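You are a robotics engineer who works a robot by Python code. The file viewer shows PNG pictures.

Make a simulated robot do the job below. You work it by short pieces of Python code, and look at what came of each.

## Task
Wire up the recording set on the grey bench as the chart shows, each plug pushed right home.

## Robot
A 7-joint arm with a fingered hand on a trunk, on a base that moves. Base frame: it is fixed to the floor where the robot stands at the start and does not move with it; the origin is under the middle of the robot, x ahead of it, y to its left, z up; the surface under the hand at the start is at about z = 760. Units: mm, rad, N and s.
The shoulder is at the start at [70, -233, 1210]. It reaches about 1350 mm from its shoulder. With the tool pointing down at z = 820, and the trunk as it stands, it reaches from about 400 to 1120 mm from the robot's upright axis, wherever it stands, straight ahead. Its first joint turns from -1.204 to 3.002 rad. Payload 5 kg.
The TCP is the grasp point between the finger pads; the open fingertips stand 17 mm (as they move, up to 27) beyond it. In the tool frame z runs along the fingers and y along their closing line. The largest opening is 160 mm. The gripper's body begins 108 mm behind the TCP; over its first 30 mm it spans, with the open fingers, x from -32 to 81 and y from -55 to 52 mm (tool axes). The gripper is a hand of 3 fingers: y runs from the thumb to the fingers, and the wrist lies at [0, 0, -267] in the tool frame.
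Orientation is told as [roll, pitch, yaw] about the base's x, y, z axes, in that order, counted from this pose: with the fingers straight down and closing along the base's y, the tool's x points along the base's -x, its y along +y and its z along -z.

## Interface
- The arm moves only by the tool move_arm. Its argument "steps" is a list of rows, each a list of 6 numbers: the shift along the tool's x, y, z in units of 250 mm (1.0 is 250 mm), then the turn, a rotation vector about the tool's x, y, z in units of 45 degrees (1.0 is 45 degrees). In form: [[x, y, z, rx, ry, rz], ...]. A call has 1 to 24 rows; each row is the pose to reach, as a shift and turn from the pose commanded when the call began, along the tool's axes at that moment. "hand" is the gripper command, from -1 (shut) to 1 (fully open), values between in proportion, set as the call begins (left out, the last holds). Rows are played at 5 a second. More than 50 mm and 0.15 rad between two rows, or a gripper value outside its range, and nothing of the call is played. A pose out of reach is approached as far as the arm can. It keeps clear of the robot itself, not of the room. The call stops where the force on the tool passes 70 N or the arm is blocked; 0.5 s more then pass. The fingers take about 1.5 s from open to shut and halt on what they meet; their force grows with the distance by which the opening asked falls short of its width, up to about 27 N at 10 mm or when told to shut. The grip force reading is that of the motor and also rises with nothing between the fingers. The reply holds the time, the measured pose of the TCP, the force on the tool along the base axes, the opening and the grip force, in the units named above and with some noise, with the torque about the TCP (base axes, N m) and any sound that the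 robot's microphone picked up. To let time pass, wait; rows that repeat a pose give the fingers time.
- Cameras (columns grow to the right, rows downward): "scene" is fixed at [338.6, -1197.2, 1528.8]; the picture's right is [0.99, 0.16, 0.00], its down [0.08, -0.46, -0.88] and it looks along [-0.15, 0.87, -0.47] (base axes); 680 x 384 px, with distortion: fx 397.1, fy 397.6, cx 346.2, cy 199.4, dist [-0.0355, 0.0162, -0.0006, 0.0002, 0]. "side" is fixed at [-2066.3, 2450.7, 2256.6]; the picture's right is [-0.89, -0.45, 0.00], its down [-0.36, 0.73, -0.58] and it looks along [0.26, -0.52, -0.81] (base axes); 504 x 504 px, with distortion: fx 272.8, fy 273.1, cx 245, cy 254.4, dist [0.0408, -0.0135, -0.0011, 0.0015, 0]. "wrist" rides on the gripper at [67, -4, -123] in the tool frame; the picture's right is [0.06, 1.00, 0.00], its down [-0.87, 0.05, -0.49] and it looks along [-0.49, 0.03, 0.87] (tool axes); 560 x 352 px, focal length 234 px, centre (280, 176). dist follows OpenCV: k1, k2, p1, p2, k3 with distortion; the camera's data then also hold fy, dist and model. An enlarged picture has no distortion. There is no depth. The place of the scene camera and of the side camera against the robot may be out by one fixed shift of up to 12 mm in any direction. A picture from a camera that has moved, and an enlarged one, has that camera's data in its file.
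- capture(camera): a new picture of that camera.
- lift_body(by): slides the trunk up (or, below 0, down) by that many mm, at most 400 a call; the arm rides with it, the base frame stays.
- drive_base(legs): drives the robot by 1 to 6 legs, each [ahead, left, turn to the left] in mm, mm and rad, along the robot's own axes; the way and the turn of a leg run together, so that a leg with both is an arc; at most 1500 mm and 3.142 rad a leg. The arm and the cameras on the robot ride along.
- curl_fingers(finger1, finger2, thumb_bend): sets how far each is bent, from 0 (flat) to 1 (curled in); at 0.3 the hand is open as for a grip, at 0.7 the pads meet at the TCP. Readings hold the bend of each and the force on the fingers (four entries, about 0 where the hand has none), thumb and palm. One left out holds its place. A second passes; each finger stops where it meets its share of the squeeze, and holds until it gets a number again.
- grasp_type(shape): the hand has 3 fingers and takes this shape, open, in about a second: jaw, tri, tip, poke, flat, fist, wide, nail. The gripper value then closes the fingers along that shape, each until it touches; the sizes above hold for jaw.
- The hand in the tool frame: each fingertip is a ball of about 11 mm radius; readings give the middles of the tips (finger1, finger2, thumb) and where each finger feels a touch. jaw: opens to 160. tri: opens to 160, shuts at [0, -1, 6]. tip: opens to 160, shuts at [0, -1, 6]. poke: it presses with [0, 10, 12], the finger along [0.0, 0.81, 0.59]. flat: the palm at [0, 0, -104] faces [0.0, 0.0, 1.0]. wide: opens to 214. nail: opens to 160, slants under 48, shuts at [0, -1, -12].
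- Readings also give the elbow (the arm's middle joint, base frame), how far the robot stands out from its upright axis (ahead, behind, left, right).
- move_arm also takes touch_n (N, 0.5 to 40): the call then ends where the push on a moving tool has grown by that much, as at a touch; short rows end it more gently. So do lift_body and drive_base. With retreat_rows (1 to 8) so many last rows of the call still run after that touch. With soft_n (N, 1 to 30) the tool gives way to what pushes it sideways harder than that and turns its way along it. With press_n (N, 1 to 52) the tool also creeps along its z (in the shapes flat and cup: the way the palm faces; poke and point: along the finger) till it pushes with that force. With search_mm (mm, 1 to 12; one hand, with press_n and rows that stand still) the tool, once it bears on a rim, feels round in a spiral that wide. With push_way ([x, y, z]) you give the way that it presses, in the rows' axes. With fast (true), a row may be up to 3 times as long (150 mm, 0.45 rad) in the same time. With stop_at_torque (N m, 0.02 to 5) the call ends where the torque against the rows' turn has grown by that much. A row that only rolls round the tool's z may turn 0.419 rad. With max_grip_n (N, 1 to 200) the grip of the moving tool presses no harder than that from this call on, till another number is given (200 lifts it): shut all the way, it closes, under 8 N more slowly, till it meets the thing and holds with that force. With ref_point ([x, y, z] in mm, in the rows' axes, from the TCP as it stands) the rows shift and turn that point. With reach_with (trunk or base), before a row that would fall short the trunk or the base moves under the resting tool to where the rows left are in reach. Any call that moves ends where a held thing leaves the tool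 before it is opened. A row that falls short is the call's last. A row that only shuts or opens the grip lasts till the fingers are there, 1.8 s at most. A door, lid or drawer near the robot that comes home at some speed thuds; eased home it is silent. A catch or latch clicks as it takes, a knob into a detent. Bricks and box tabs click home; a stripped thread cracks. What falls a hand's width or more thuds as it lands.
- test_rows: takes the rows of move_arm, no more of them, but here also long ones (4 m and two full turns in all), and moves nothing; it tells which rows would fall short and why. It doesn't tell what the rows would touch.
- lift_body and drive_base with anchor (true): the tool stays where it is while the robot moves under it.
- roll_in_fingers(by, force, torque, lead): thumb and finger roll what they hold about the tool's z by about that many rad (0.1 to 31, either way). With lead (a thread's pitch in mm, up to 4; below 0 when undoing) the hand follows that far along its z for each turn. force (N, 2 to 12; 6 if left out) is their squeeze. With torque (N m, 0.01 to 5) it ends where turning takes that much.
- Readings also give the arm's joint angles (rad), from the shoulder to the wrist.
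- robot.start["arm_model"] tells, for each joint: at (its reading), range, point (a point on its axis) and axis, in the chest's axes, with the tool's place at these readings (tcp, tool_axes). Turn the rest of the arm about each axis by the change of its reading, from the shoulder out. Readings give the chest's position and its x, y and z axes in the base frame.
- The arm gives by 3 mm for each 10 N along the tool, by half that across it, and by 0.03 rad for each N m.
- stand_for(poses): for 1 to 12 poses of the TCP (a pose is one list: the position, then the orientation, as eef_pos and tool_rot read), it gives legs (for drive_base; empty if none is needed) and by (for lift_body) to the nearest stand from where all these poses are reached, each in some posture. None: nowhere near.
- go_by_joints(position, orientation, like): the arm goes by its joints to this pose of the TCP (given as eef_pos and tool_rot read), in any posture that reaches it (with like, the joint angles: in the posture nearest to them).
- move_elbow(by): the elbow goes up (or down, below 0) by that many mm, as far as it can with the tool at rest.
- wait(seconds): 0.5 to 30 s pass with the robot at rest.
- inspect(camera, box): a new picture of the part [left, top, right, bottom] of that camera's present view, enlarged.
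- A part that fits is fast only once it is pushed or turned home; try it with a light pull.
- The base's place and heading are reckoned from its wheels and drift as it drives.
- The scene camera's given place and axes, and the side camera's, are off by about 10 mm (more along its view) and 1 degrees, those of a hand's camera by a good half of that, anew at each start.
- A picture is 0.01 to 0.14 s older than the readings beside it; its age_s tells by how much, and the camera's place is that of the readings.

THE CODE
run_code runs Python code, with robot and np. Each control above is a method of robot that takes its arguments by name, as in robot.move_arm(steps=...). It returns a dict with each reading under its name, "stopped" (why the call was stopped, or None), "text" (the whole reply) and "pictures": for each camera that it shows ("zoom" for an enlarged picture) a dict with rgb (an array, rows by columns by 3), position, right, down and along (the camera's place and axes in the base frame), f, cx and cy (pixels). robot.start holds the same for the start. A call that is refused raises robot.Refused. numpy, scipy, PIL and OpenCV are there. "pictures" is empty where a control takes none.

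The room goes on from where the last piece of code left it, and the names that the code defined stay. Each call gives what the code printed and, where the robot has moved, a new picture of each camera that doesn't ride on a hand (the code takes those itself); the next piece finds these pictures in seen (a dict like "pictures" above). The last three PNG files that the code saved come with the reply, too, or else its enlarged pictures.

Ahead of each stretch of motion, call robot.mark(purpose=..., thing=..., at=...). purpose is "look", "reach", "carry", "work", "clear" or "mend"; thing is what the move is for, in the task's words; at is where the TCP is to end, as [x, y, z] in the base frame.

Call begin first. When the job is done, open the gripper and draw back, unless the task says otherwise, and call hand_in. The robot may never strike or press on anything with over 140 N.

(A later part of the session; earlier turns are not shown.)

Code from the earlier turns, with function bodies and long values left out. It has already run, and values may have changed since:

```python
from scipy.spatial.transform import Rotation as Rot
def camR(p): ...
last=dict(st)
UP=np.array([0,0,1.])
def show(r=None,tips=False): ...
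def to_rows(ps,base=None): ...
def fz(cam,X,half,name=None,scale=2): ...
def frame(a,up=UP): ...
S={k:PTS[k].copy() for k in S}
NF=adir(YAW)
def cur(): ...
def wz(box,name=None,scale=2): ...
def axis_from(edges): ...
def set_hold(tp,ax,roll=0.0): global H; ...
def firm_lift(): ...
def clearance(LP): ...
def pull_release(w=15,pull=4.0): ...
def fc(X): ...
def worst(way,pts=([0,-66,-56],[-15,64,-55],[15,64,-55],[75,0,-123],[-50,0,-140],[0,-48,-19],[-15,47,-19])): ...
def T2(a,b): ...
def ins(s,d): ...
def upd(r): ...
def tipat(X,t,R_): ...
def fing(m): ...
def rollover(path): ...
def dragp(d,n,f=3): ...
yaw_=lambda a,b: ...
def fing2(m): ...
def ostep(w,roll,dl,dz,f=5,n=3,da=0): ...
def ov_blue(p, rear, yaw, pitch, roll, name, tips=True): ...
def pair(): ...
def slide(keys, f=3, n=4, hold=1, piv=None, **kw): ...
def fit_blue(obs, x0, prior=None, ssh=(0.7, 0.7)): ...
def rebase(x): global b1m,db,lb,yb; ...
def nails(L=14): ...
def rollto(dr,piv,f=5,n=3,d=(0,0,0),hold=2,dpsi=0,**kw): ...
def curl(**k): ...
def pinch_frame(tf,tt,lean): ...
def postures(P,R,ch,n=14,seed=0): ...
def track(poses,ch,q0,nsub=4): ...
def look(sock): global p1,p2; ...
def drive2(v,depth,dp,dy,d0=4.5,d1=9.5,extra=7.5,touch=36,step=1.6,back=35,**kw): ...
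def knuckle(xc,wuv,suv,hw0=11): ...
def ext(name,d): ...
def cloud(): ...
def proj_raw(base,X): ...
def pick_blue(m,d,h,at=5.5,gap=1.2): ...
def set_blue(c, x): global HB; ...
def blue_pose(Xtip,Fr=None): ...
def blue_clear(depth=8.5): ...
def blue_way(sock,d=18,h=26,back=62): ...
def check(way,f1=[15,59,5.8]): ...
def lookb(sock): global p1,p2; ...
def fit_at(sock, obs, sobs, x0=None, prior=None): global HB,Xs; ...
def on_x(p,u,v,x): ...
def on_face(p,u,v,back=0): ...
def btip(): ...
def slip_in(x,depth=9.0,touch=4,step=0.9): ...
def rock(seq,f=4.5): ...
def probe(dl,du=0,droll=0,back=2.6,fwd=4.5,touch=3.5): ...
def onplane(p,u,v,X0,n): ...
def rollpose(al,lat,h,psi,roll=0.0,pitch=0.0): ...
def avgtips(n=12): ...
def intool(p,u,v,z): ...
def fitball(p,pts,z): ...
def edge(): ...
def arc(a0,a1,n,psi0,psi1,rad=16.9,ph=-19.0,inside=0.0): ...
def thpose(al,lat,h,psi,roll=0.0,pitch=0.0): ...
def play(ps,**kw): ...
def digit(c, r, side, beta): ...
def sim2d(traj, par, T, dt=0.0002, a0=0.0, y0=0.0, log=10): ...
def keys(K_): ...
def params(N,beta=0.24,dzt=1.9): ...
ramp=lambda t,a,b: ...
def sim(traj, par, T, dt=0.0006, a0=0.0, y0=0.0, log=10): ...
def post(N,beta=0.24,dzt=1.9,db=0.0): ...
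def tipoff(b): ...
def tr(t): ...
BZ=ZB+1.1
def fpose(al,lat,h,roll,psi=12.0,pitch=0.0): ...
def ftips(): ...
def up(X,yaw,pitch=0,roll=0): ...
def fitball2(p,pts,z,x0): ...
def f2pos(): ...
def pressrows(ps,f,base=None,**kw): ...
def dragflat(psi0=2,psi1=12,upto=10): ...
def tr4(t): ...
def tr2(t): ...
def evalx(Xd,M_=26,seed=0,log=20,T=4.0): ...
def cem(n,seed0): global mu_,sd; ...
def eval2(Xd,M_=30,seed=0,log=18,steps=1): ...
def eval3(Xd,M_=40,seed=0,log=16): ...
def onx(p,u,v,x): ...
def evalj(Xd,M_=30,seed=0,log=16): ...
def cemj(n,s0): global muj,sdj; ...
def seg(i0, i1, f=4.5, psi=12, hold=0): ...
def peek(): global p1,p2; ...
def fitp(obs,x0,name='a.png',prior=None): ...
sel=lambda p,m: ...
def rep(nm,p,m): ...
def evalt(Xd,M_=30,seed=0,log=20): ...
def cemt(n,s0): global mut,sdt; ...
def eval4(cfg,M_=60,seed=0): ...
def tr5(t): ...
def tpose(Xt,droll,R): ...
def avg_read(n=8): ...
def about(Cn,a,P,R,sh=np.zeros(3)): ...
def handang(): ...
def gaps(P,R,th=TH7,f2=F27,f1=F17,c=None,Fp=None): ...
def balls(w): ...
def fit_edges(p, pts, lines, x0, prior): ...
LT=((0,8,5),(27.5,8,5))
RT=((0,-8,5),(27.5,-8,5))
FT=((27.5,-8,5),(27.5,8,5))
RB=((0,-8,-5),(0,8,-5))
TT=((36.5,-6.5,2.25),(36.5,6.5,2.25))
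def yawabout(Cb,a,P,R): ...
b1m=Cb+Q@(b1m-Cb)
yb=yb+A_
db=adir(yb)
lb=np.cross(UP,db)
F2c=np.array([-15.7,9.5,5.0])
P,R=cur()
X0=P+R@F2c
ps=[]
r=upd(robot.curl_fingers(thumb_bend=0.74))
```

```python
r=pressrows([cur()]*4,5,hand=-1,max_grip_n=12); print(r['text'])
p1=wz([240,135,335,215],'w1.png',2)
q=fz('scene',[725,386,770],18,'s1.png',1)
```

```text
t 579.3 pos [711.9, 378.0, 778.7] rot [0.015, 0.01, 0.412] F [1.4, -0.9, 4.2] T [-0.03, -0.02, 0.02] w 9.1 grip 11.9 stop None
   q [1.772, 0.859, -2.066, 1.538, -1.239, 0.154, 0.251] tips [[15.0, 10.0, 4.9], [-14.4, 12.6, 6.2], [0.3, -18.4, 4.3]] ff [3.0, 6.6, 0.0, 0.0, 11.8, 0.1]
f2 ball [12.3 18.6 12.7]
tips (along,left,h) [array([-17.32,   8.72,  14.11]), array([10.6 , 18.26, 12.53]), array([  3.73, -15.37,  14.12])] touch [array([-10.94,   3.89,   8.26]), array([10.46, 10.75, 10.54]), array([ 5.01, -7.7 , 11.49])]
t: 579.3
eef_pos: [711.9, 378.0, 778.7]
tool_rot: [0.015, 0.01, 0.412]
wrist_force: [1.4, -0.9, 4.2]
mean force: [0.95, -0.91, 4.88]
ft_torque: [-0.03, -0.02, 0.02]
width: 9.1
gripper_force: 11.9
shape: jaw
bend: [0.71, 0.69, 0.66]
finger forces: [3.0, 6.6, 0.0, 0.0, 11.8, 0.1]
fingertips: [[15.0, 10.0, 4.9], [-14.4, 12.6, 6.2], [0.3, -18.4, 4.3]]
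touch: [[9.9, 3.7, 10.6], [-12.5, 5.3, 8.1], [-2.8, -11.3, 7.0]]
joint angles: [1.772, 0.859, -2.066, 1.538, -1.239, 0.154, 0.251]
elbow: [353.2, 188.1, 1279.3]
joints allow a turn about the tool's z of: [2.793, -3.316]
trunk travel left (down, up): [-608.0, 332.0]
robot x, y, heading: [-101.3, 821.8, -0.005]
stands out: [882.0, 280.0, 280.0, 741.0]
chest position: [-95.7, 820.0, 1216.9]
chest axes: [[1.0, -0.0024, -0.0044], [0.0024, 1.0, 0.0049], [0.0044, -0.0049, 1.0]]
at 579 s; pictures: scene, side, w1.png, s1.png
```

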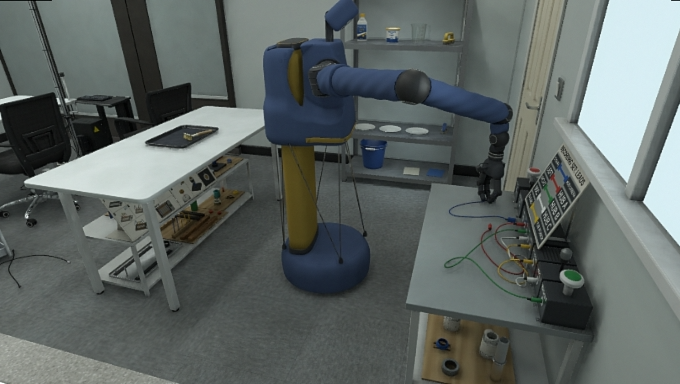

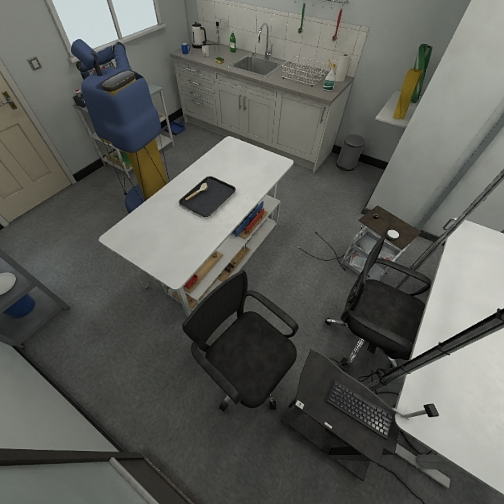

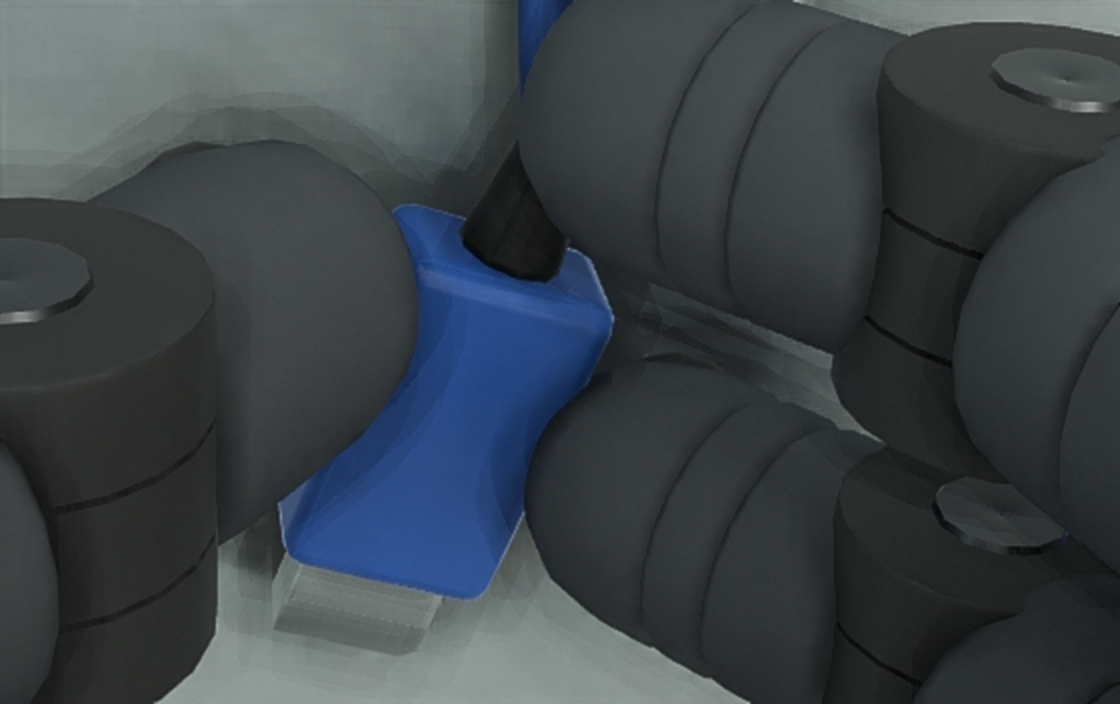

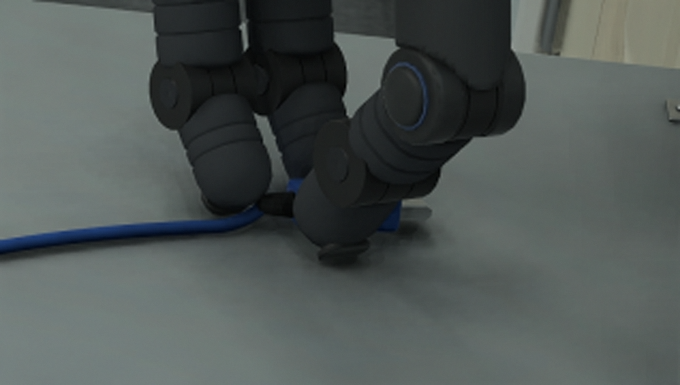

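```python
print(LT,RT,FT,RB,TT)
q=fz('scene',[725,386,768],9,'s1.png',2)
```

```text
((0, 8, 5), (27.5, 8, 5)) ((0, -8, 5), (27.5, -8, 5)) ((27.5, -8, 5), (27.5, 8, 5)) ((0, -8, -5), (0, 8, -5)) ((36.5, -6.5, 2.25), (36.5, 6.5, 2.25))
at 579 s; pictures: s1.png
```

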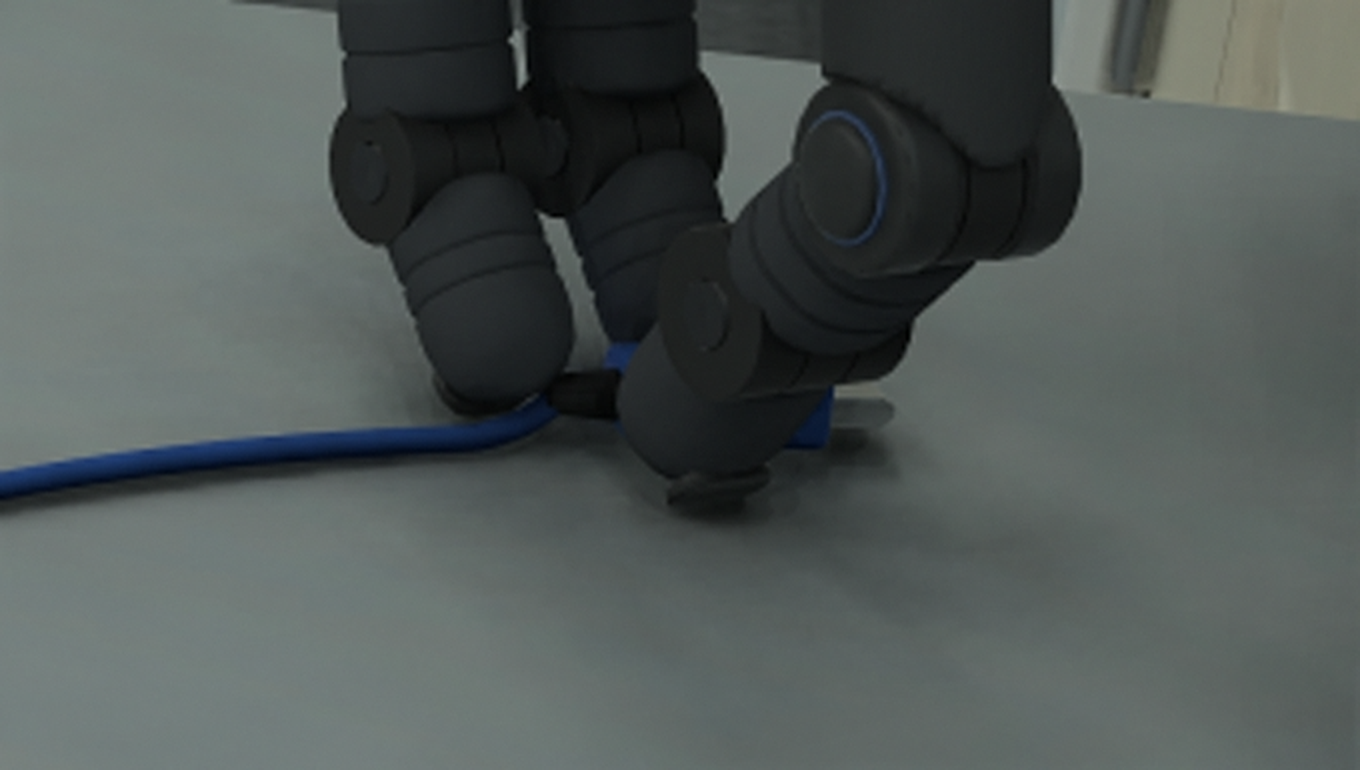

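```python
r=upd(robot.curl_fingers(finger1=0.68,finger2=0.8,thumb_bend=0.8)); show(); ftips(); print(r['bend'])
p1=wz([240,135,335,215],'w1.png',2)
q=fz('scene',[725,386,768],9,'s1.png',2)
```

```text
t 580.4 pos [710.7, 376.4, 780.0] rot [0.017, 0.008, 0.412] F [1.4, -1.1, 5.9] T [0.04, -0.05, -0.02] w 18.6 grip 10.4 stop None
   q [1.773, 0.86, -2.065, 1.538, -1.239, 0.155, 0.251] tips [[14.5, 14.6, 6.5], [-15.1, 15.5, 7.7], [-0.4, -14.3, 3.1]] ff [1.0, 11.0, 0.0, 0.1, 9.0, 0.0]
tips (along,left,h) [array([-19.59,  12.7 ,  14.19]), array([ 8.93, 20.64, 12.77]), array([  1.8 , -11.87,  16.98])] touch [array([-13.42,   6.74,  11.73]), array([ 9.52, 15.52,  7.19]), array([ 1.93, -3.66, 14.69])]
[0.68, 0.67, 0.67]
at 580 s; pictures: scene, side, w1.png, s1.png
```

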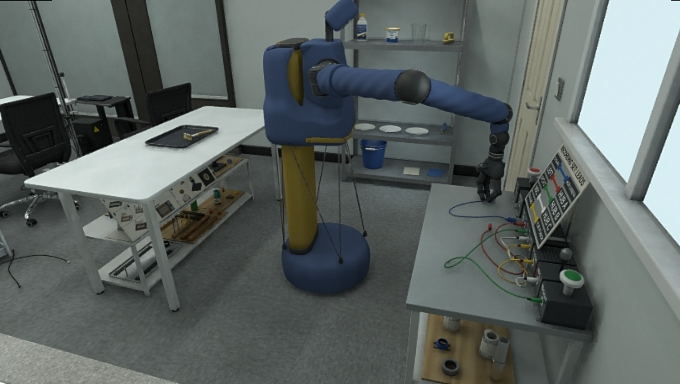

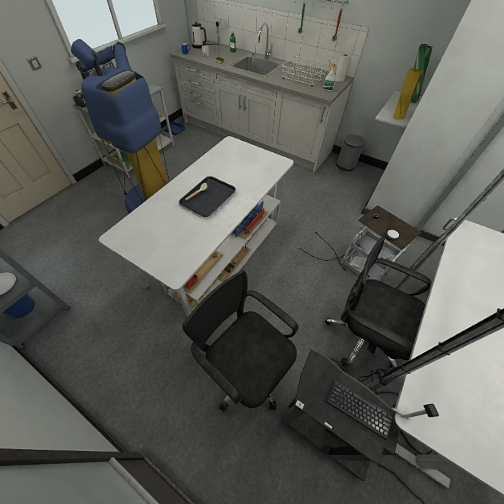

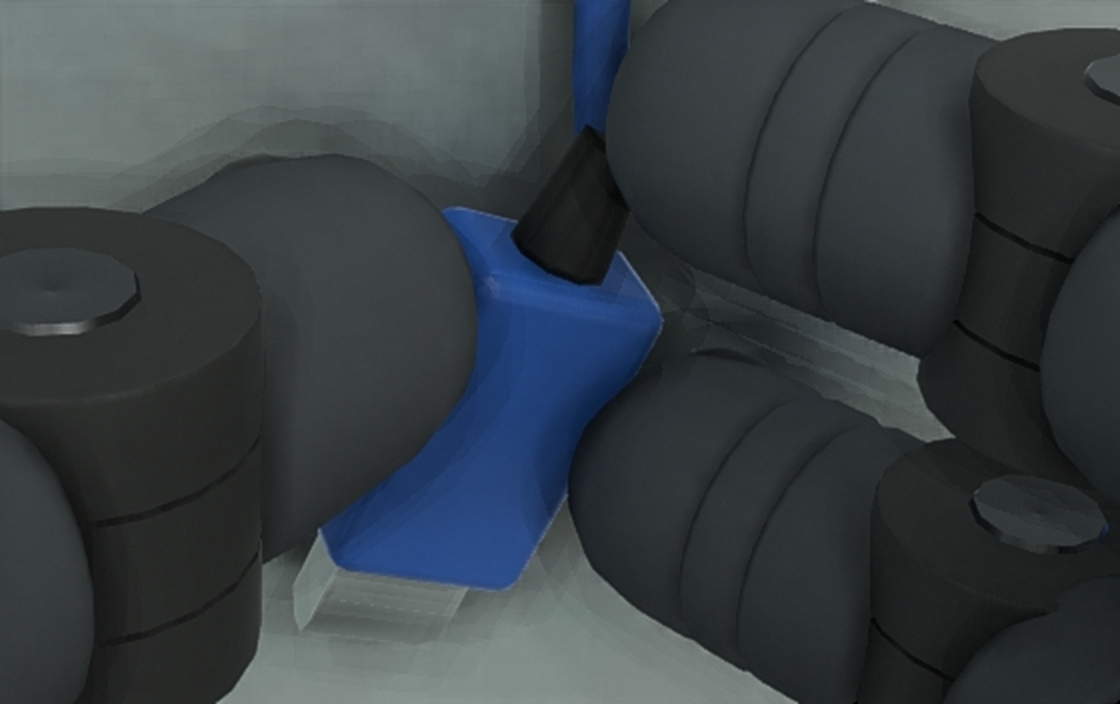

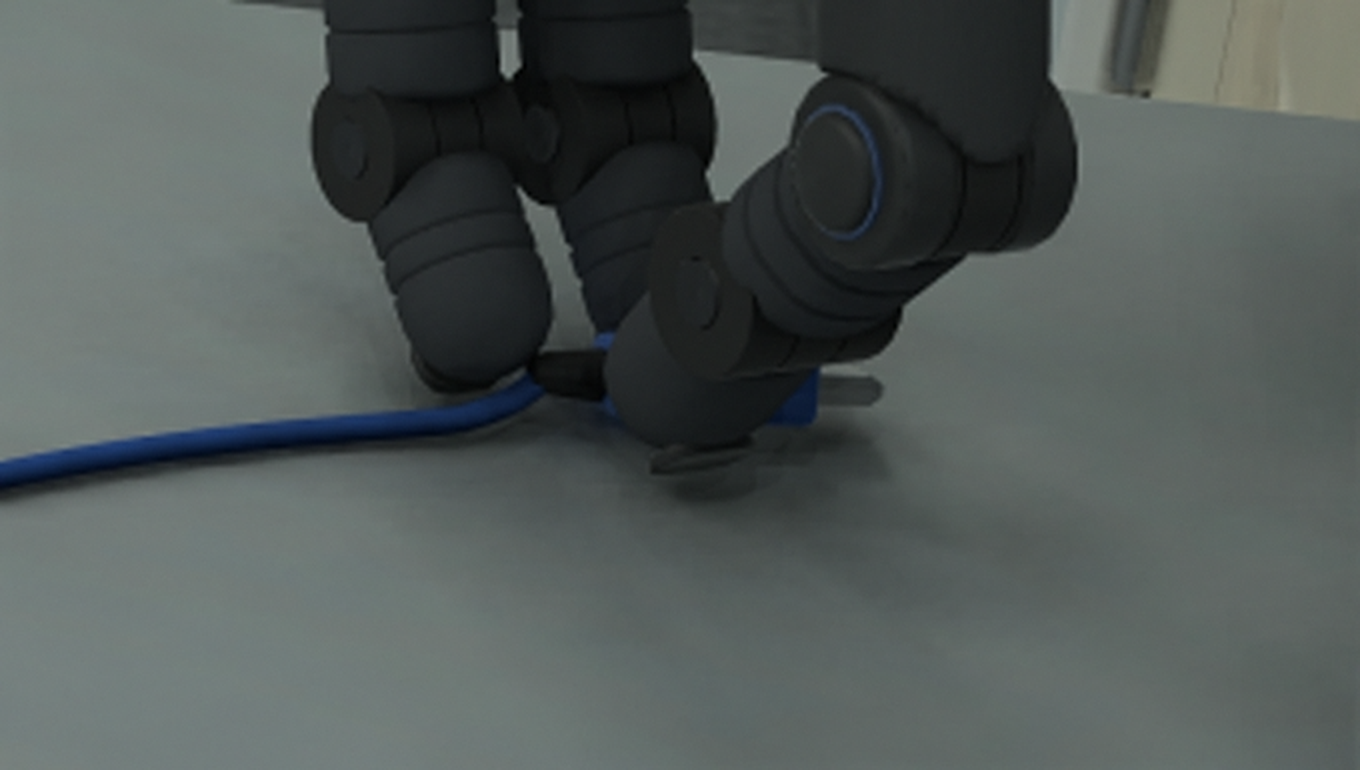

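```python
robot.mark(purpose='carry',thing='blue plug to CAMERA socket',at=list(S['CAM']-45*NF+[0,0,10]))
P,R=cur()
r=upd(robot.move_arm(steps=to_rows([(P+[0,0,h],R) for h in (2,5,10,17,25,30)]))); show(); ftips(); print(r['touch'])
p1=wz([240,135,335,215],'w1.png',2)
p2=fz('scene',[725,386,797],9,'s1.png',2)
```

```text
t 581.8 pos [712.9, 377.1, 807.4] rot [0.016, 0.012, 0.415] F [-0.5, 0.9, 0.4] T [0.0, -0.04, -0.01] w 11.5 grip 6.2 stop None
   q [1.801, 0.866, -2.051, 1.545, -1.279, 0.171, 0.248] tips [[14.9, 16.3, 6.2], [-15.2, 14.5, 7.9], [-0.3, -4.9, -0.9]] ff [0.5, 5.8, 0.1, 0.0, 5.0, 0.0]
tips (along,left,h) [array([-18.31,  13.61,  41.33]), array([11.31, 19.09, 39.25]), array([ 1.62, -3.42, 47.91])] touch [array([-11.98,   9.38,  35.98]), array([ 9.  , 12.66, 32.5 ]), array([ 6.26,  0.18, 36.18])]
[[9.7, 10.6, 11.4], [-11.5, 8.7, 14.6], [-5.8, -2.7, 10.8]]
at 582 s; pictures: scene, side, w1.png, s1.png
```

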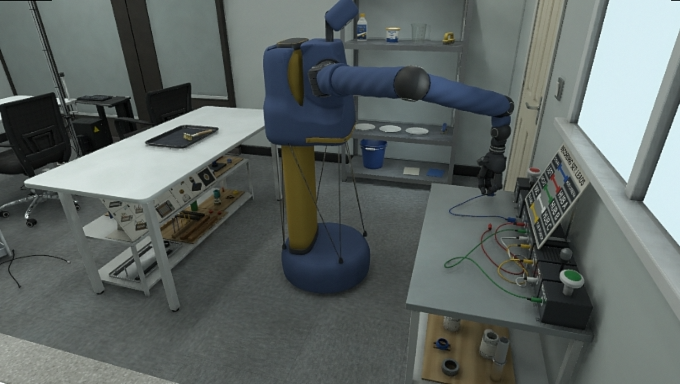

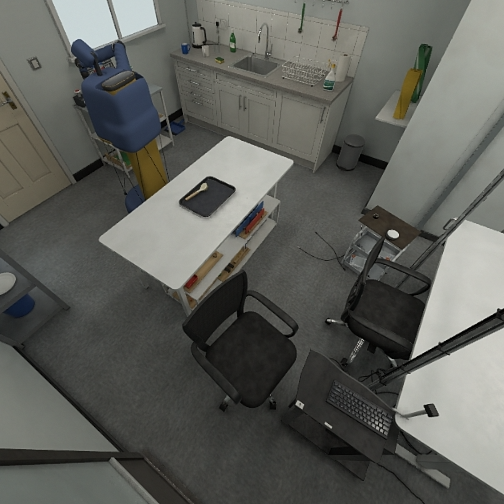

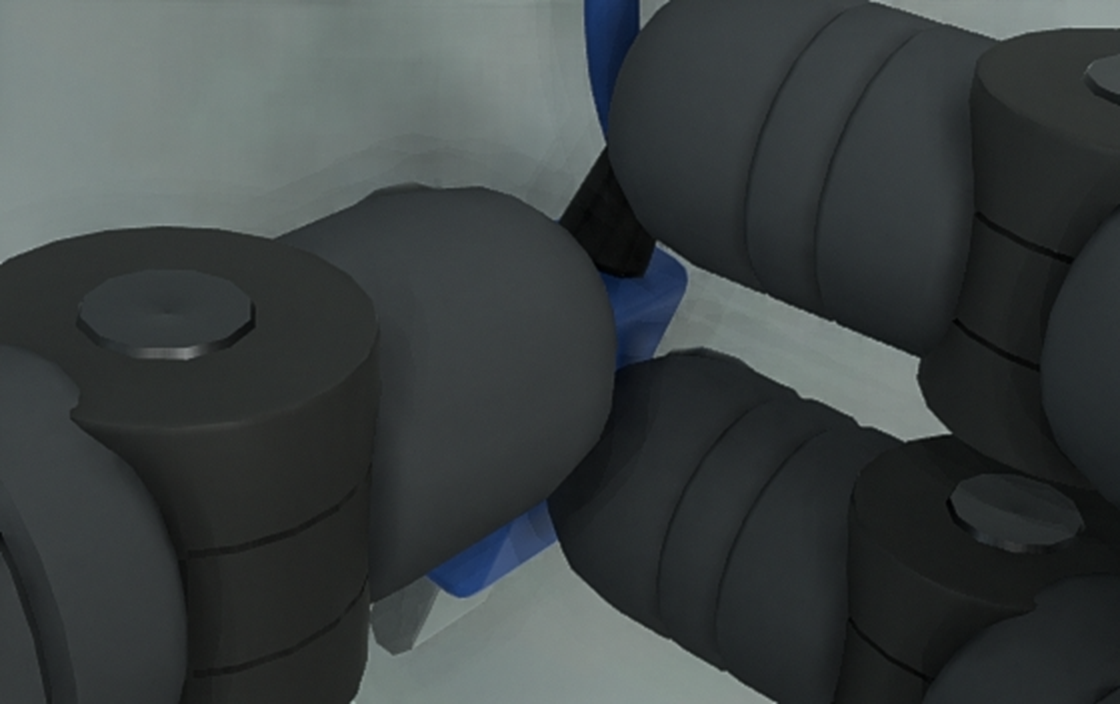

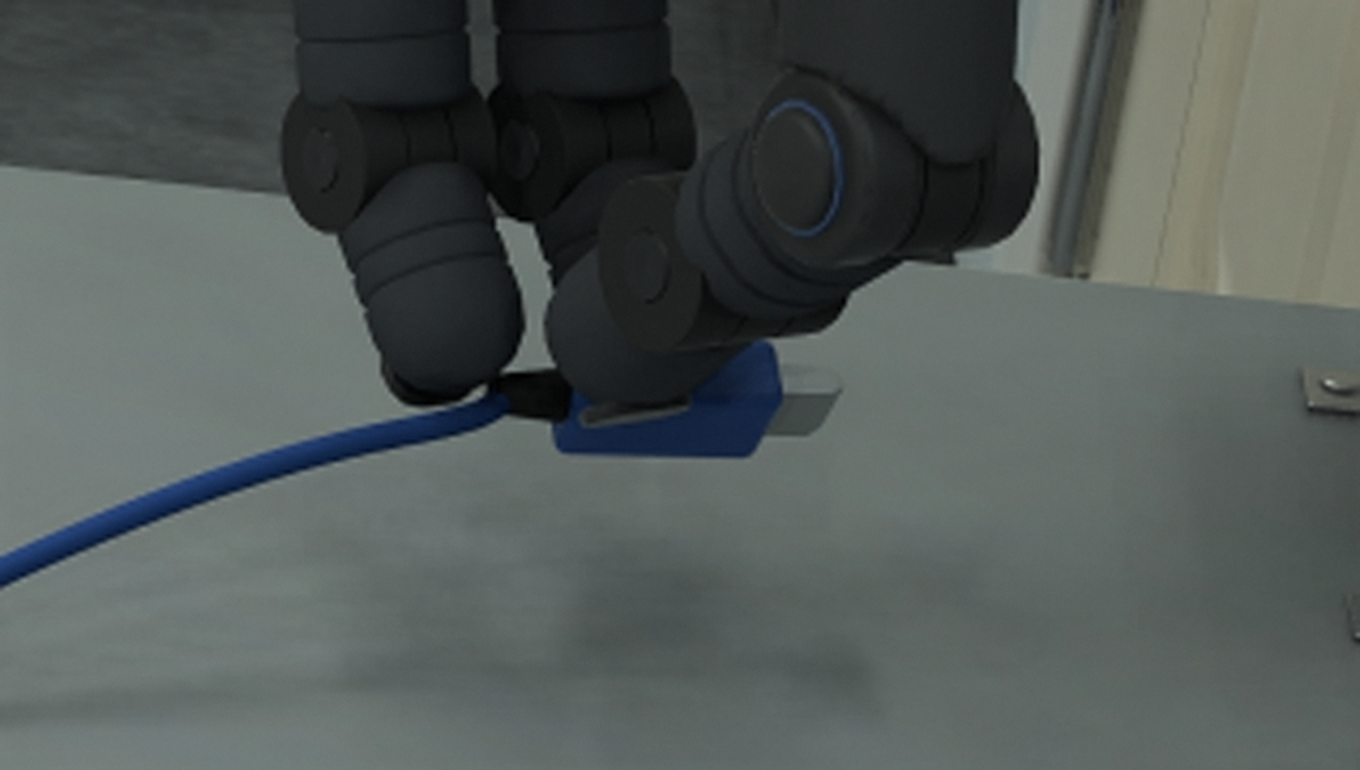

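```python
obs=[(p2,555,453,(0,8,-5)),(p2,750,459,(27.5,8,-5)),(p2,784,392,(27.5,-8,-5)),(p2,770,340,(27.5,-8,5)),(p2,818,435,(36.5,6.5,-2.25)),(p2,843,388,(36.5,-6.5,-2.25)),
     (p1,465,602,(27.5,-8,5)),(p1,692,272,(0,8,5)),(p1,398,657,(36.5,-6.5,2.25)),(p1,612,150,(-9.7,0,0))]
c,x,Fp=fitp(obs,[0,5,30,yb-0.2,0,-1.0])
sh=camR(p2)@np.array([x[6],x[7],0]); ov_blue(p2,c+sh,x[3],x[4],x[5],'b.png',tips=False)
P,R=cur()
for nm,t in zip(('f1','f2','th'),last['fingertips']): print(nm,(Fp.T@(P+R@np.array(t)-c)).round(1))
print(last['bend'])
```

```text
rear [-1.36  6.47 24.61] yaw,pitch,roll [  7.21   0.98 -58.11] shift [-2.14  0.57] res [-0.45 -0.01  0.   -0.48  0.82  1.56  1.4  -1.04 -1.05  0.47  0.52 -0.1  -1.03  0.89 -1.48 -1.82  0.64  1.77  2.9  -1.71 -0.43  0.11 -1.27 -0.46]
(0, 8, 5) [-1.  14.9 28.4] (0, -8, 5) [-1.2  6.5 41.9] (0, -8, -5) [-1.7 -2.  36.7] (27.5, -8, -5) [25.8 -3.3 36.2] (27.5, 8, -5) [25.9  5.2 22.6] 
in the plug frame: f2 [13.4 -1.4 14.4] thumb [  6.5 -17.9 -10.9]
f1 [-17.4  -3.9   9.9]
f2 [11.9  1.1 14.9]
th [  3.2 -18.3  -0.1]
[0.68, 0.68, 0.72]
at 582 s; pictures: a.png, b.png
```

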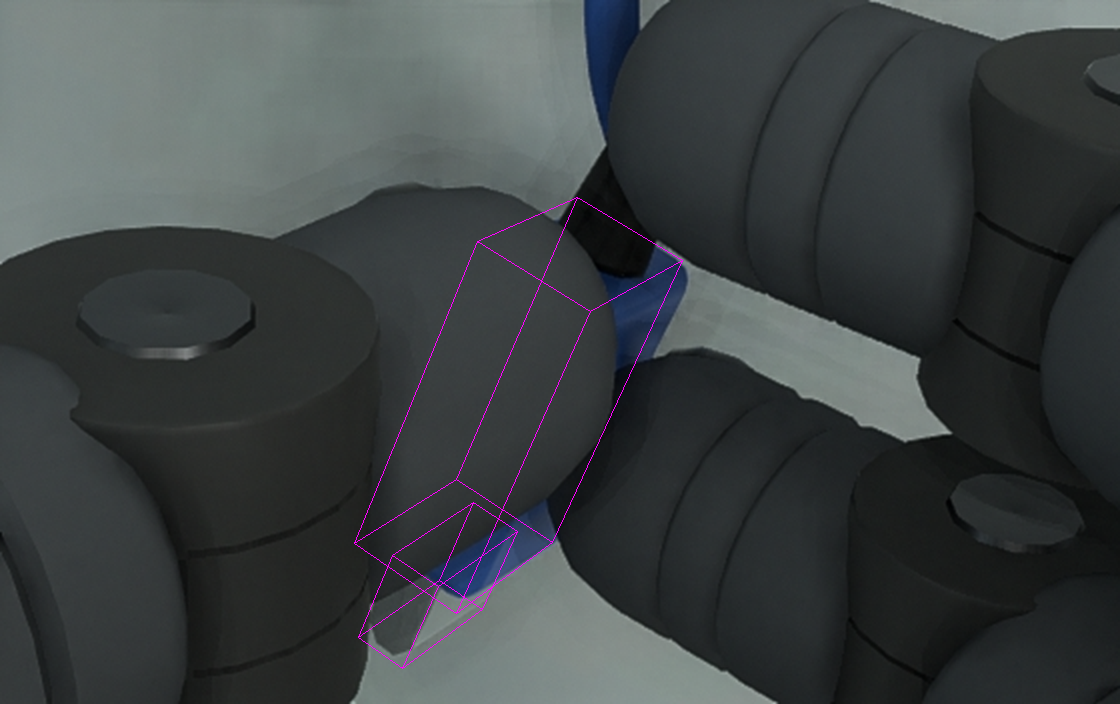

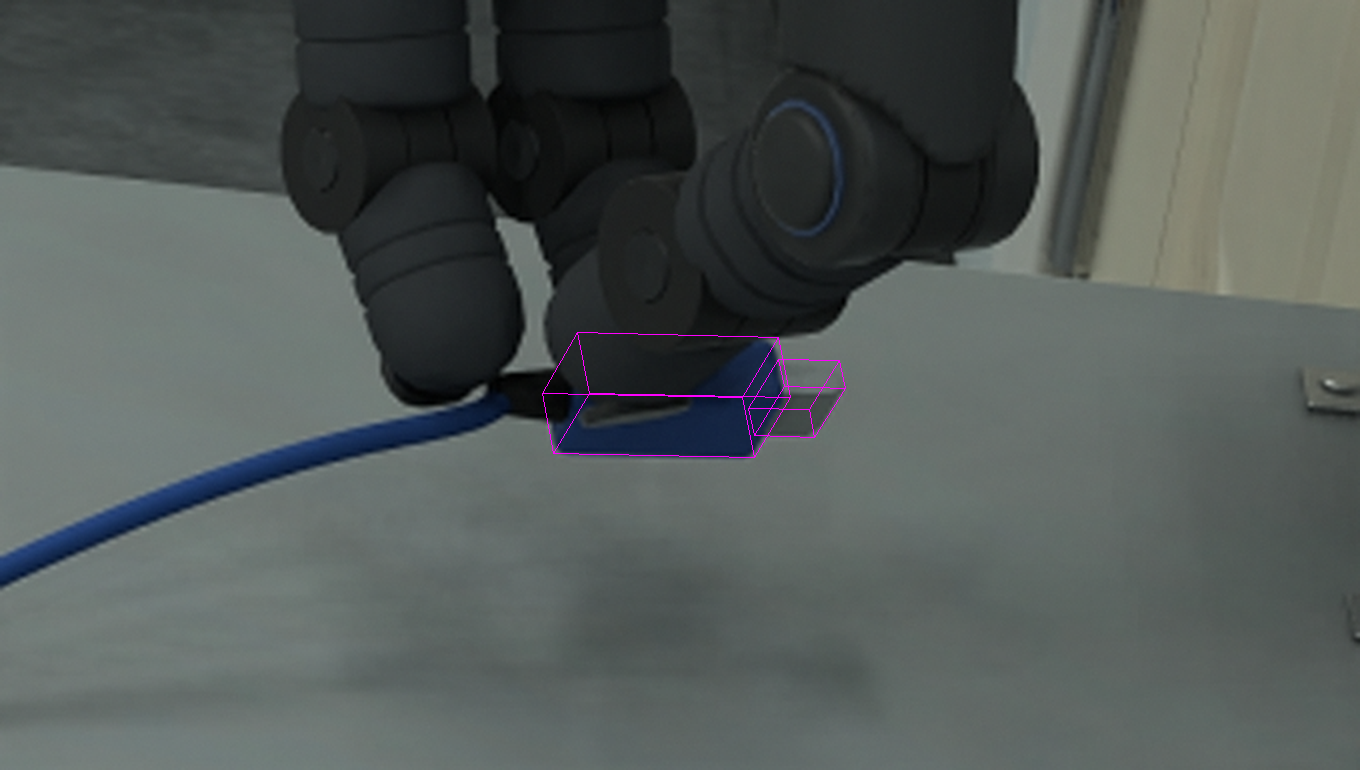

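```python
rebase(x); P,R=cur()
piv=c+Fp@np.array([10,7.55,-4.55]); print('pivot',frame(db).T@(piv-[b1m[0],b1m[1],BZ]))
pt=R.T@(piv-P); Rl=Rot.from_rotvec(db*0.45).as_matrix()@R
Xl=piv.copy(); Xl[2]=BZ+1.0
Pl,_=tipat(Xl,pt,Rl)
for nm,t in zip(('f1','f2','th','kn'),last['fingertips']+[[0,-35,-20]]): print(nm,(frame(db).T@(Pl+Rl@np.array(t)-[b1m[0],b1m[1],BZ])).round(1))
robot.mark(purpose='mend',thing='blue plug for CAMERA (lay it flat again)',at=list(Pl))
ps=[]
for i in range(1,9):
    s=i/8; s2=np.sin(s*np.pi/2)
    ps.append(tipat(piv+(Xl-piv)*s2,pt,Rot.from_rotvec(db*0.45*s).as_matrix()@R))
r=upd(robot.move_arm(steps=to_rows(ps))); show(); ftips()
if not r['stopped']: r=pressrows([cur()]*3,5)
p1=wz([240,135,335,215],'w1.png',2)
p2=fz('scene',[725,386,770],9,'s1.png',2)
```

```text
pivot [ 9.85  0.13 23.52]
f1 [-17.3  -2.   19.7]
f2 [12.1  5.1 20.8]
th [  3.5 -19.4  18.7]
kn [ 12.  -53.7  22.8]
t 583.8 pos [714.1, 367.5, 779.7] rot [0.448, -0.113, 0.398] F [0.2, 0.2, -0.7] T [0.02, 0.0, 0.0] w 11.0 grip 6.4 stop None
   q [1.669, 0.953, -1.979, 1.349, -1.136, 0.564, 0.021] tips [[15.0, 14.4, 6.0], [-15.2, 14.5, 7.9], [-0.3, -4.9, -0.9]] ff [0.7, 6.0, 0.1, 0.0, 5.5, 0.0]
tips (along,left,h) [array([-16.93,  -3.78,  19.28]), array([11.92,  5.21, 20.99]), array([  3.42, -19.27,  18.9 ])] touch [array([-11.56,  -1.72,  12.26]), array([ 9.4 ,  2.04, 12.57]), array([  7.02, -10.6 ,   9.38])]
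t 584.9 pos [713.2, 367.8, 779.3] rot [0.449, -0.115, 0.398] F [0.1, -1.3, 3.7] T [0.08, 0.0, -0.02] w 9.5 grip 9.7 stop None
   q [1.665, 0.953, -1.977, 1.346, -1.134, 0.569, 0.017] tips [[15.5, 14.1, 4.8], [-14.7, 14.8, 8.2], [0.0, -3.9, -2.3]] ff [4.0, 6.7, 0.1, 0.0, 7.6, 0.0]
f2 ball [12.7  3.3 21.1]
tips (along,left,h) [array([-18.  ,  -4.36,  19.31]), array([10.63,  5.83, 20.  ]), array([  2.19, -18.75,  19.66])] touch [array([-11.8 ,  -2.62,  11.44]), array([11.32,  1.93, 12.9 ]), array([ 5.94, -9.93,  9.57])]
at 585 s; pictures: scene, side, w1.png, s1.png
```

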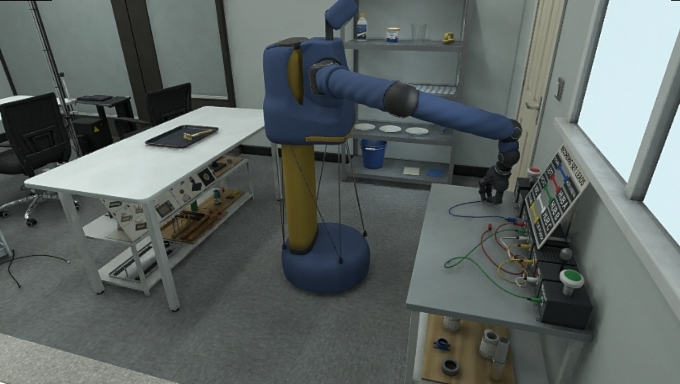

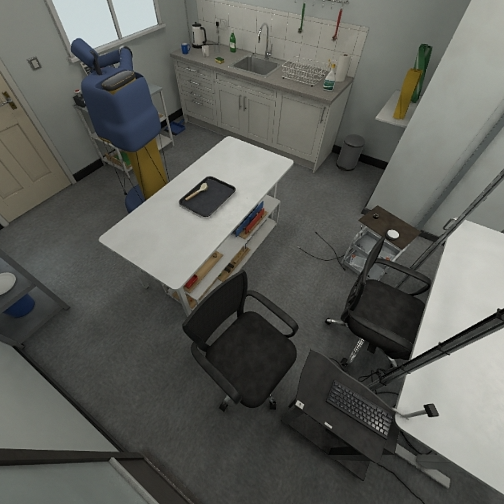

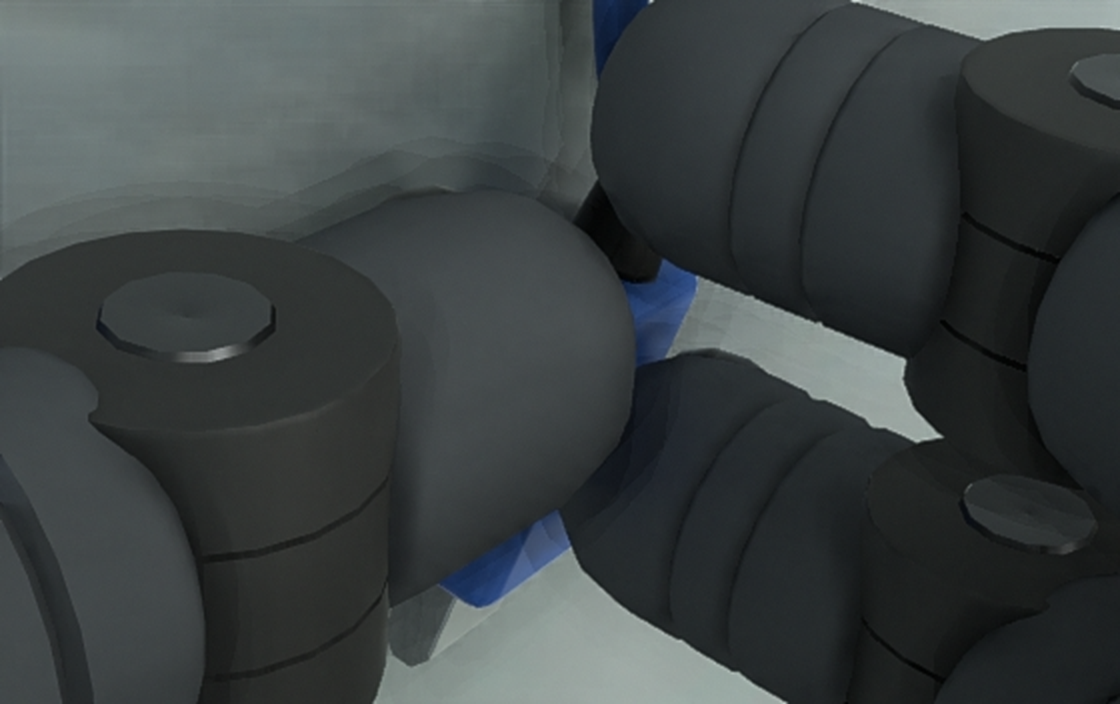

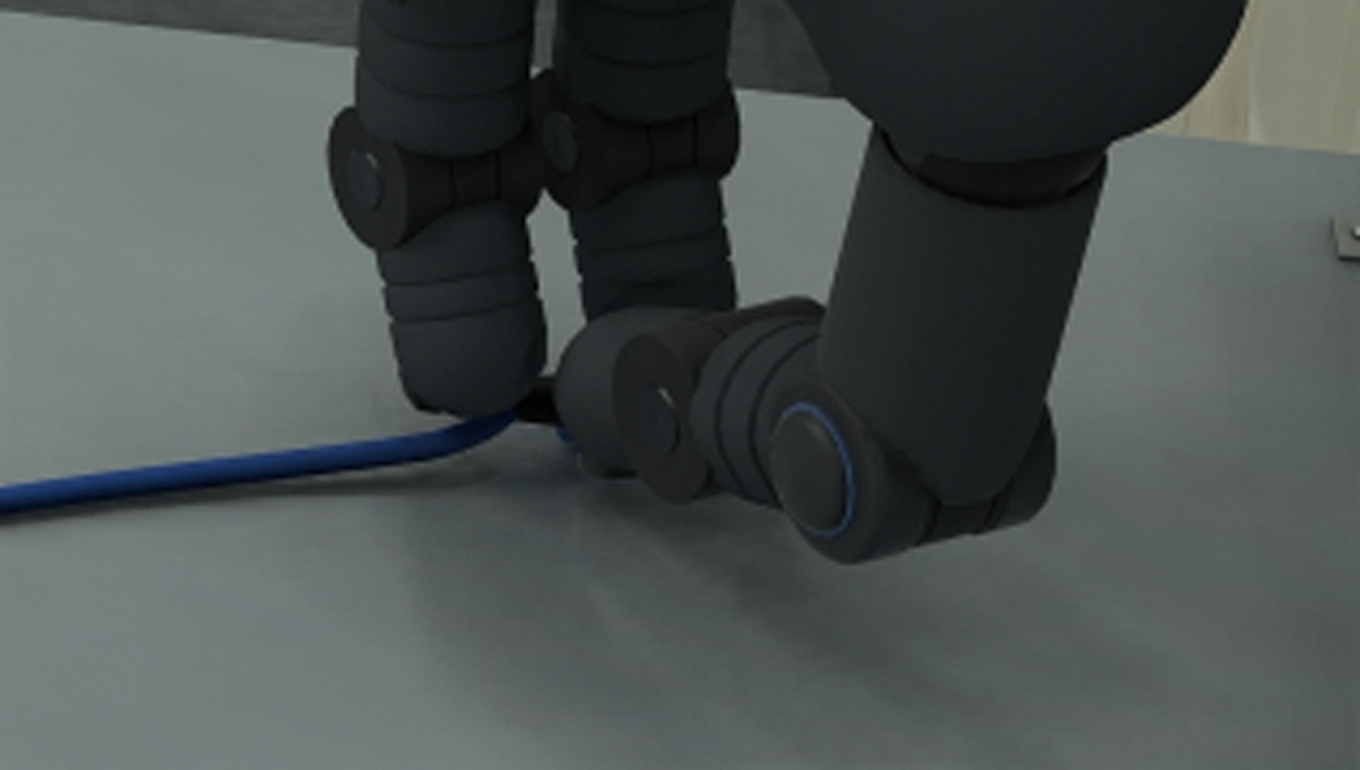

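```python
r=upd(robot.curl_fingers(finger1=0.677,finger2=0.68,thumb_bend=0.715)); show(); ftips(); print(r['bend'])
p1=wz([240,135,335,215],'w1.png',2)
p2=fz('scene',[725,386,770],9,'s1.png',1)
```

```text
t 586.2 pos [712.0, 367.4, 780.3] rot [0.45, -0.112, 0.398] F [-1.2, -0.1, 7.6] T [-0.03, 0.1, -0.01] w 14.5 grip 4.8 stop None
   q [1.667, 0.953, -1.979, 1.346, -1.136, 0.567, 0.017] tips [[14.6, 15.7, 4.8], [-15.2, 17.2, 6.1], [-0.2, -9.4, 3.9]] ff [0.0, 0.8, 0.0, 0.1, 8.8, 0.0]
tips (along,left,h) [array([-18.73,  -2.3 ,  21.67]), array([ 9.33,  7.52, 24.48]), array([  2.7 , -20.21,  13.32])] touch [None, array([ 4.39,  8.26, 11.34]), array([ -3.48, -16.22,   1.25])]
[0.67, 0.67, 0.72]
at 587 s; pictures: scene, side, w1.png, s1.png
```

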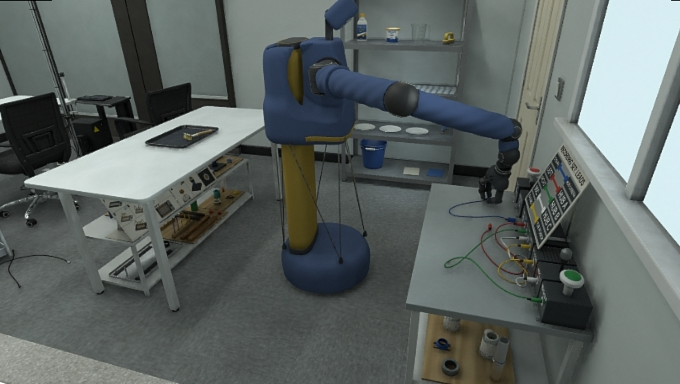

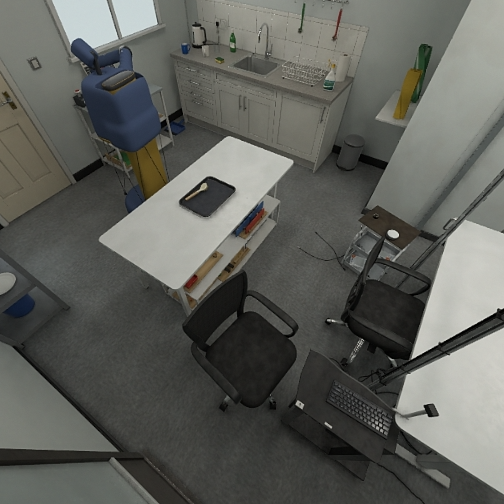

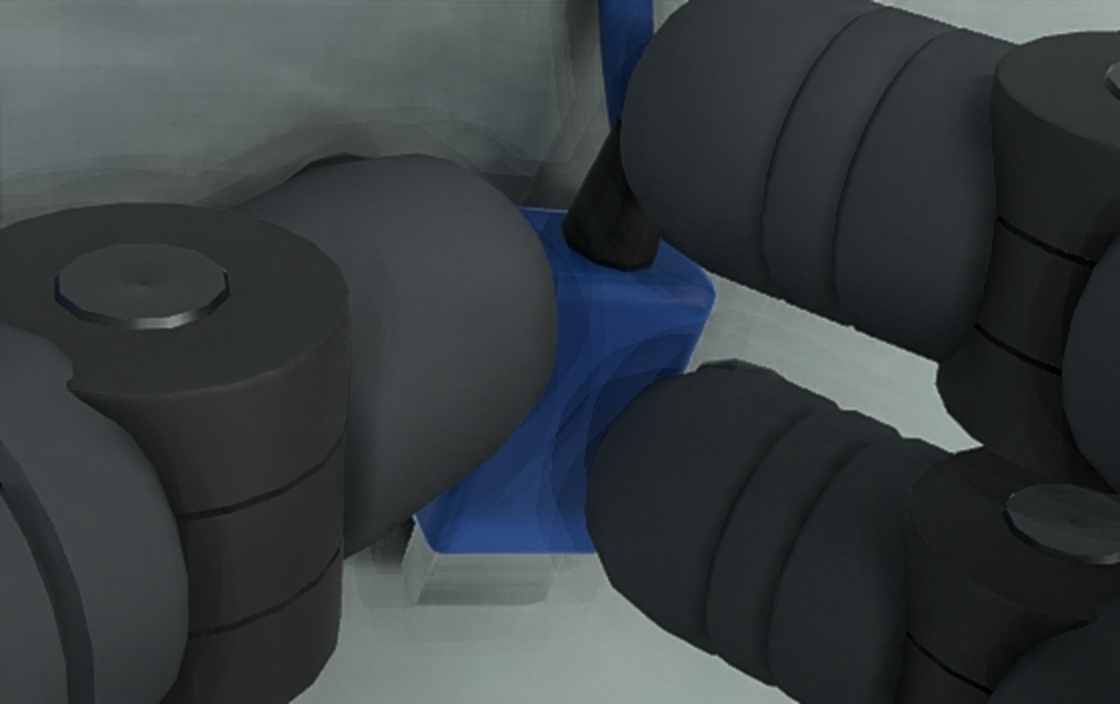

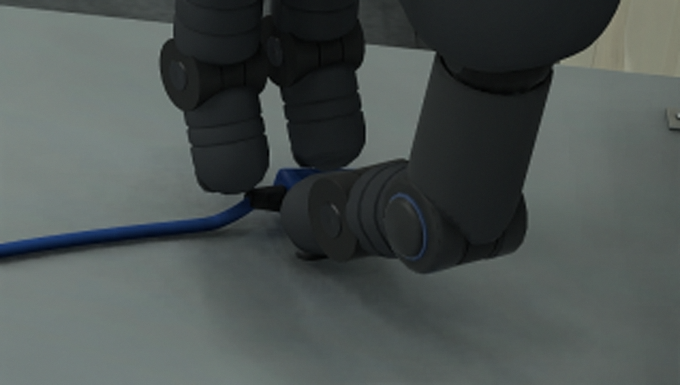

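```python
p2=fz('scene',[722,390,768],9,'s1.png',2)
cpl,x,Fpl=fit_edges(p1,[(433,556,(27.5,-8,5)),(719,292,(0,8,5)),(412,604,(36.5,-6.5,2.25)),(550,603,(36.5,6.5,2.25)),(616,122,(-9.7,0,0))],
   [(590,553)+FT,(700,345)+LT,(540,208)+RB],[0,0,-2,yb,0,0.1],{2:(-2,1.5),4:(0,.05)})
P,R=cur()
for nm,t in zip(('f1','f2','th'),last['fingertips']): print(nm,(Fpl.T@(P+R@np.array(t)-cpl)).round(1))
for q in [(10,8,5),(10,-8,5),(10,-8,-5),(10,8,-5)]: print(q,(frame(db).T@(cpl+Fpl@np.array(q,float)-[b1m[0],b1m[1],BZ])).round(1))
ov_blue(p2,cpl+camR(p2)@np.array([-2.1,0.6,0]),x[3],x[4],x[5],'b.png',tips=False)
```

```text
rear [-1.6 -0.5 -0.4] yaw,pitch,roll [16.1  3.6  8.6] res [-0.6 -0.5 -1.6 -1.5  0.4  1.   1.2  0.7  2.6  2.1  0.2 -2.2  0.9  1.1  1.3]
f1 [-18.1   2.8  12.8]
f2 [10.9  8.8 16.5]
th [  0.8 -19.    8.8]
(10, 8, 5) [ 7.5  8.2 13. ]
(10, -8, 5) [ 9.8 -7.5 10.6]
(10, -8, -5) [ 9.  -6.1  0.8]
(10, 8, -5) [6.7 9.6 3.2]
at 587 s; pictures: s1.png, a.png, b.png
```

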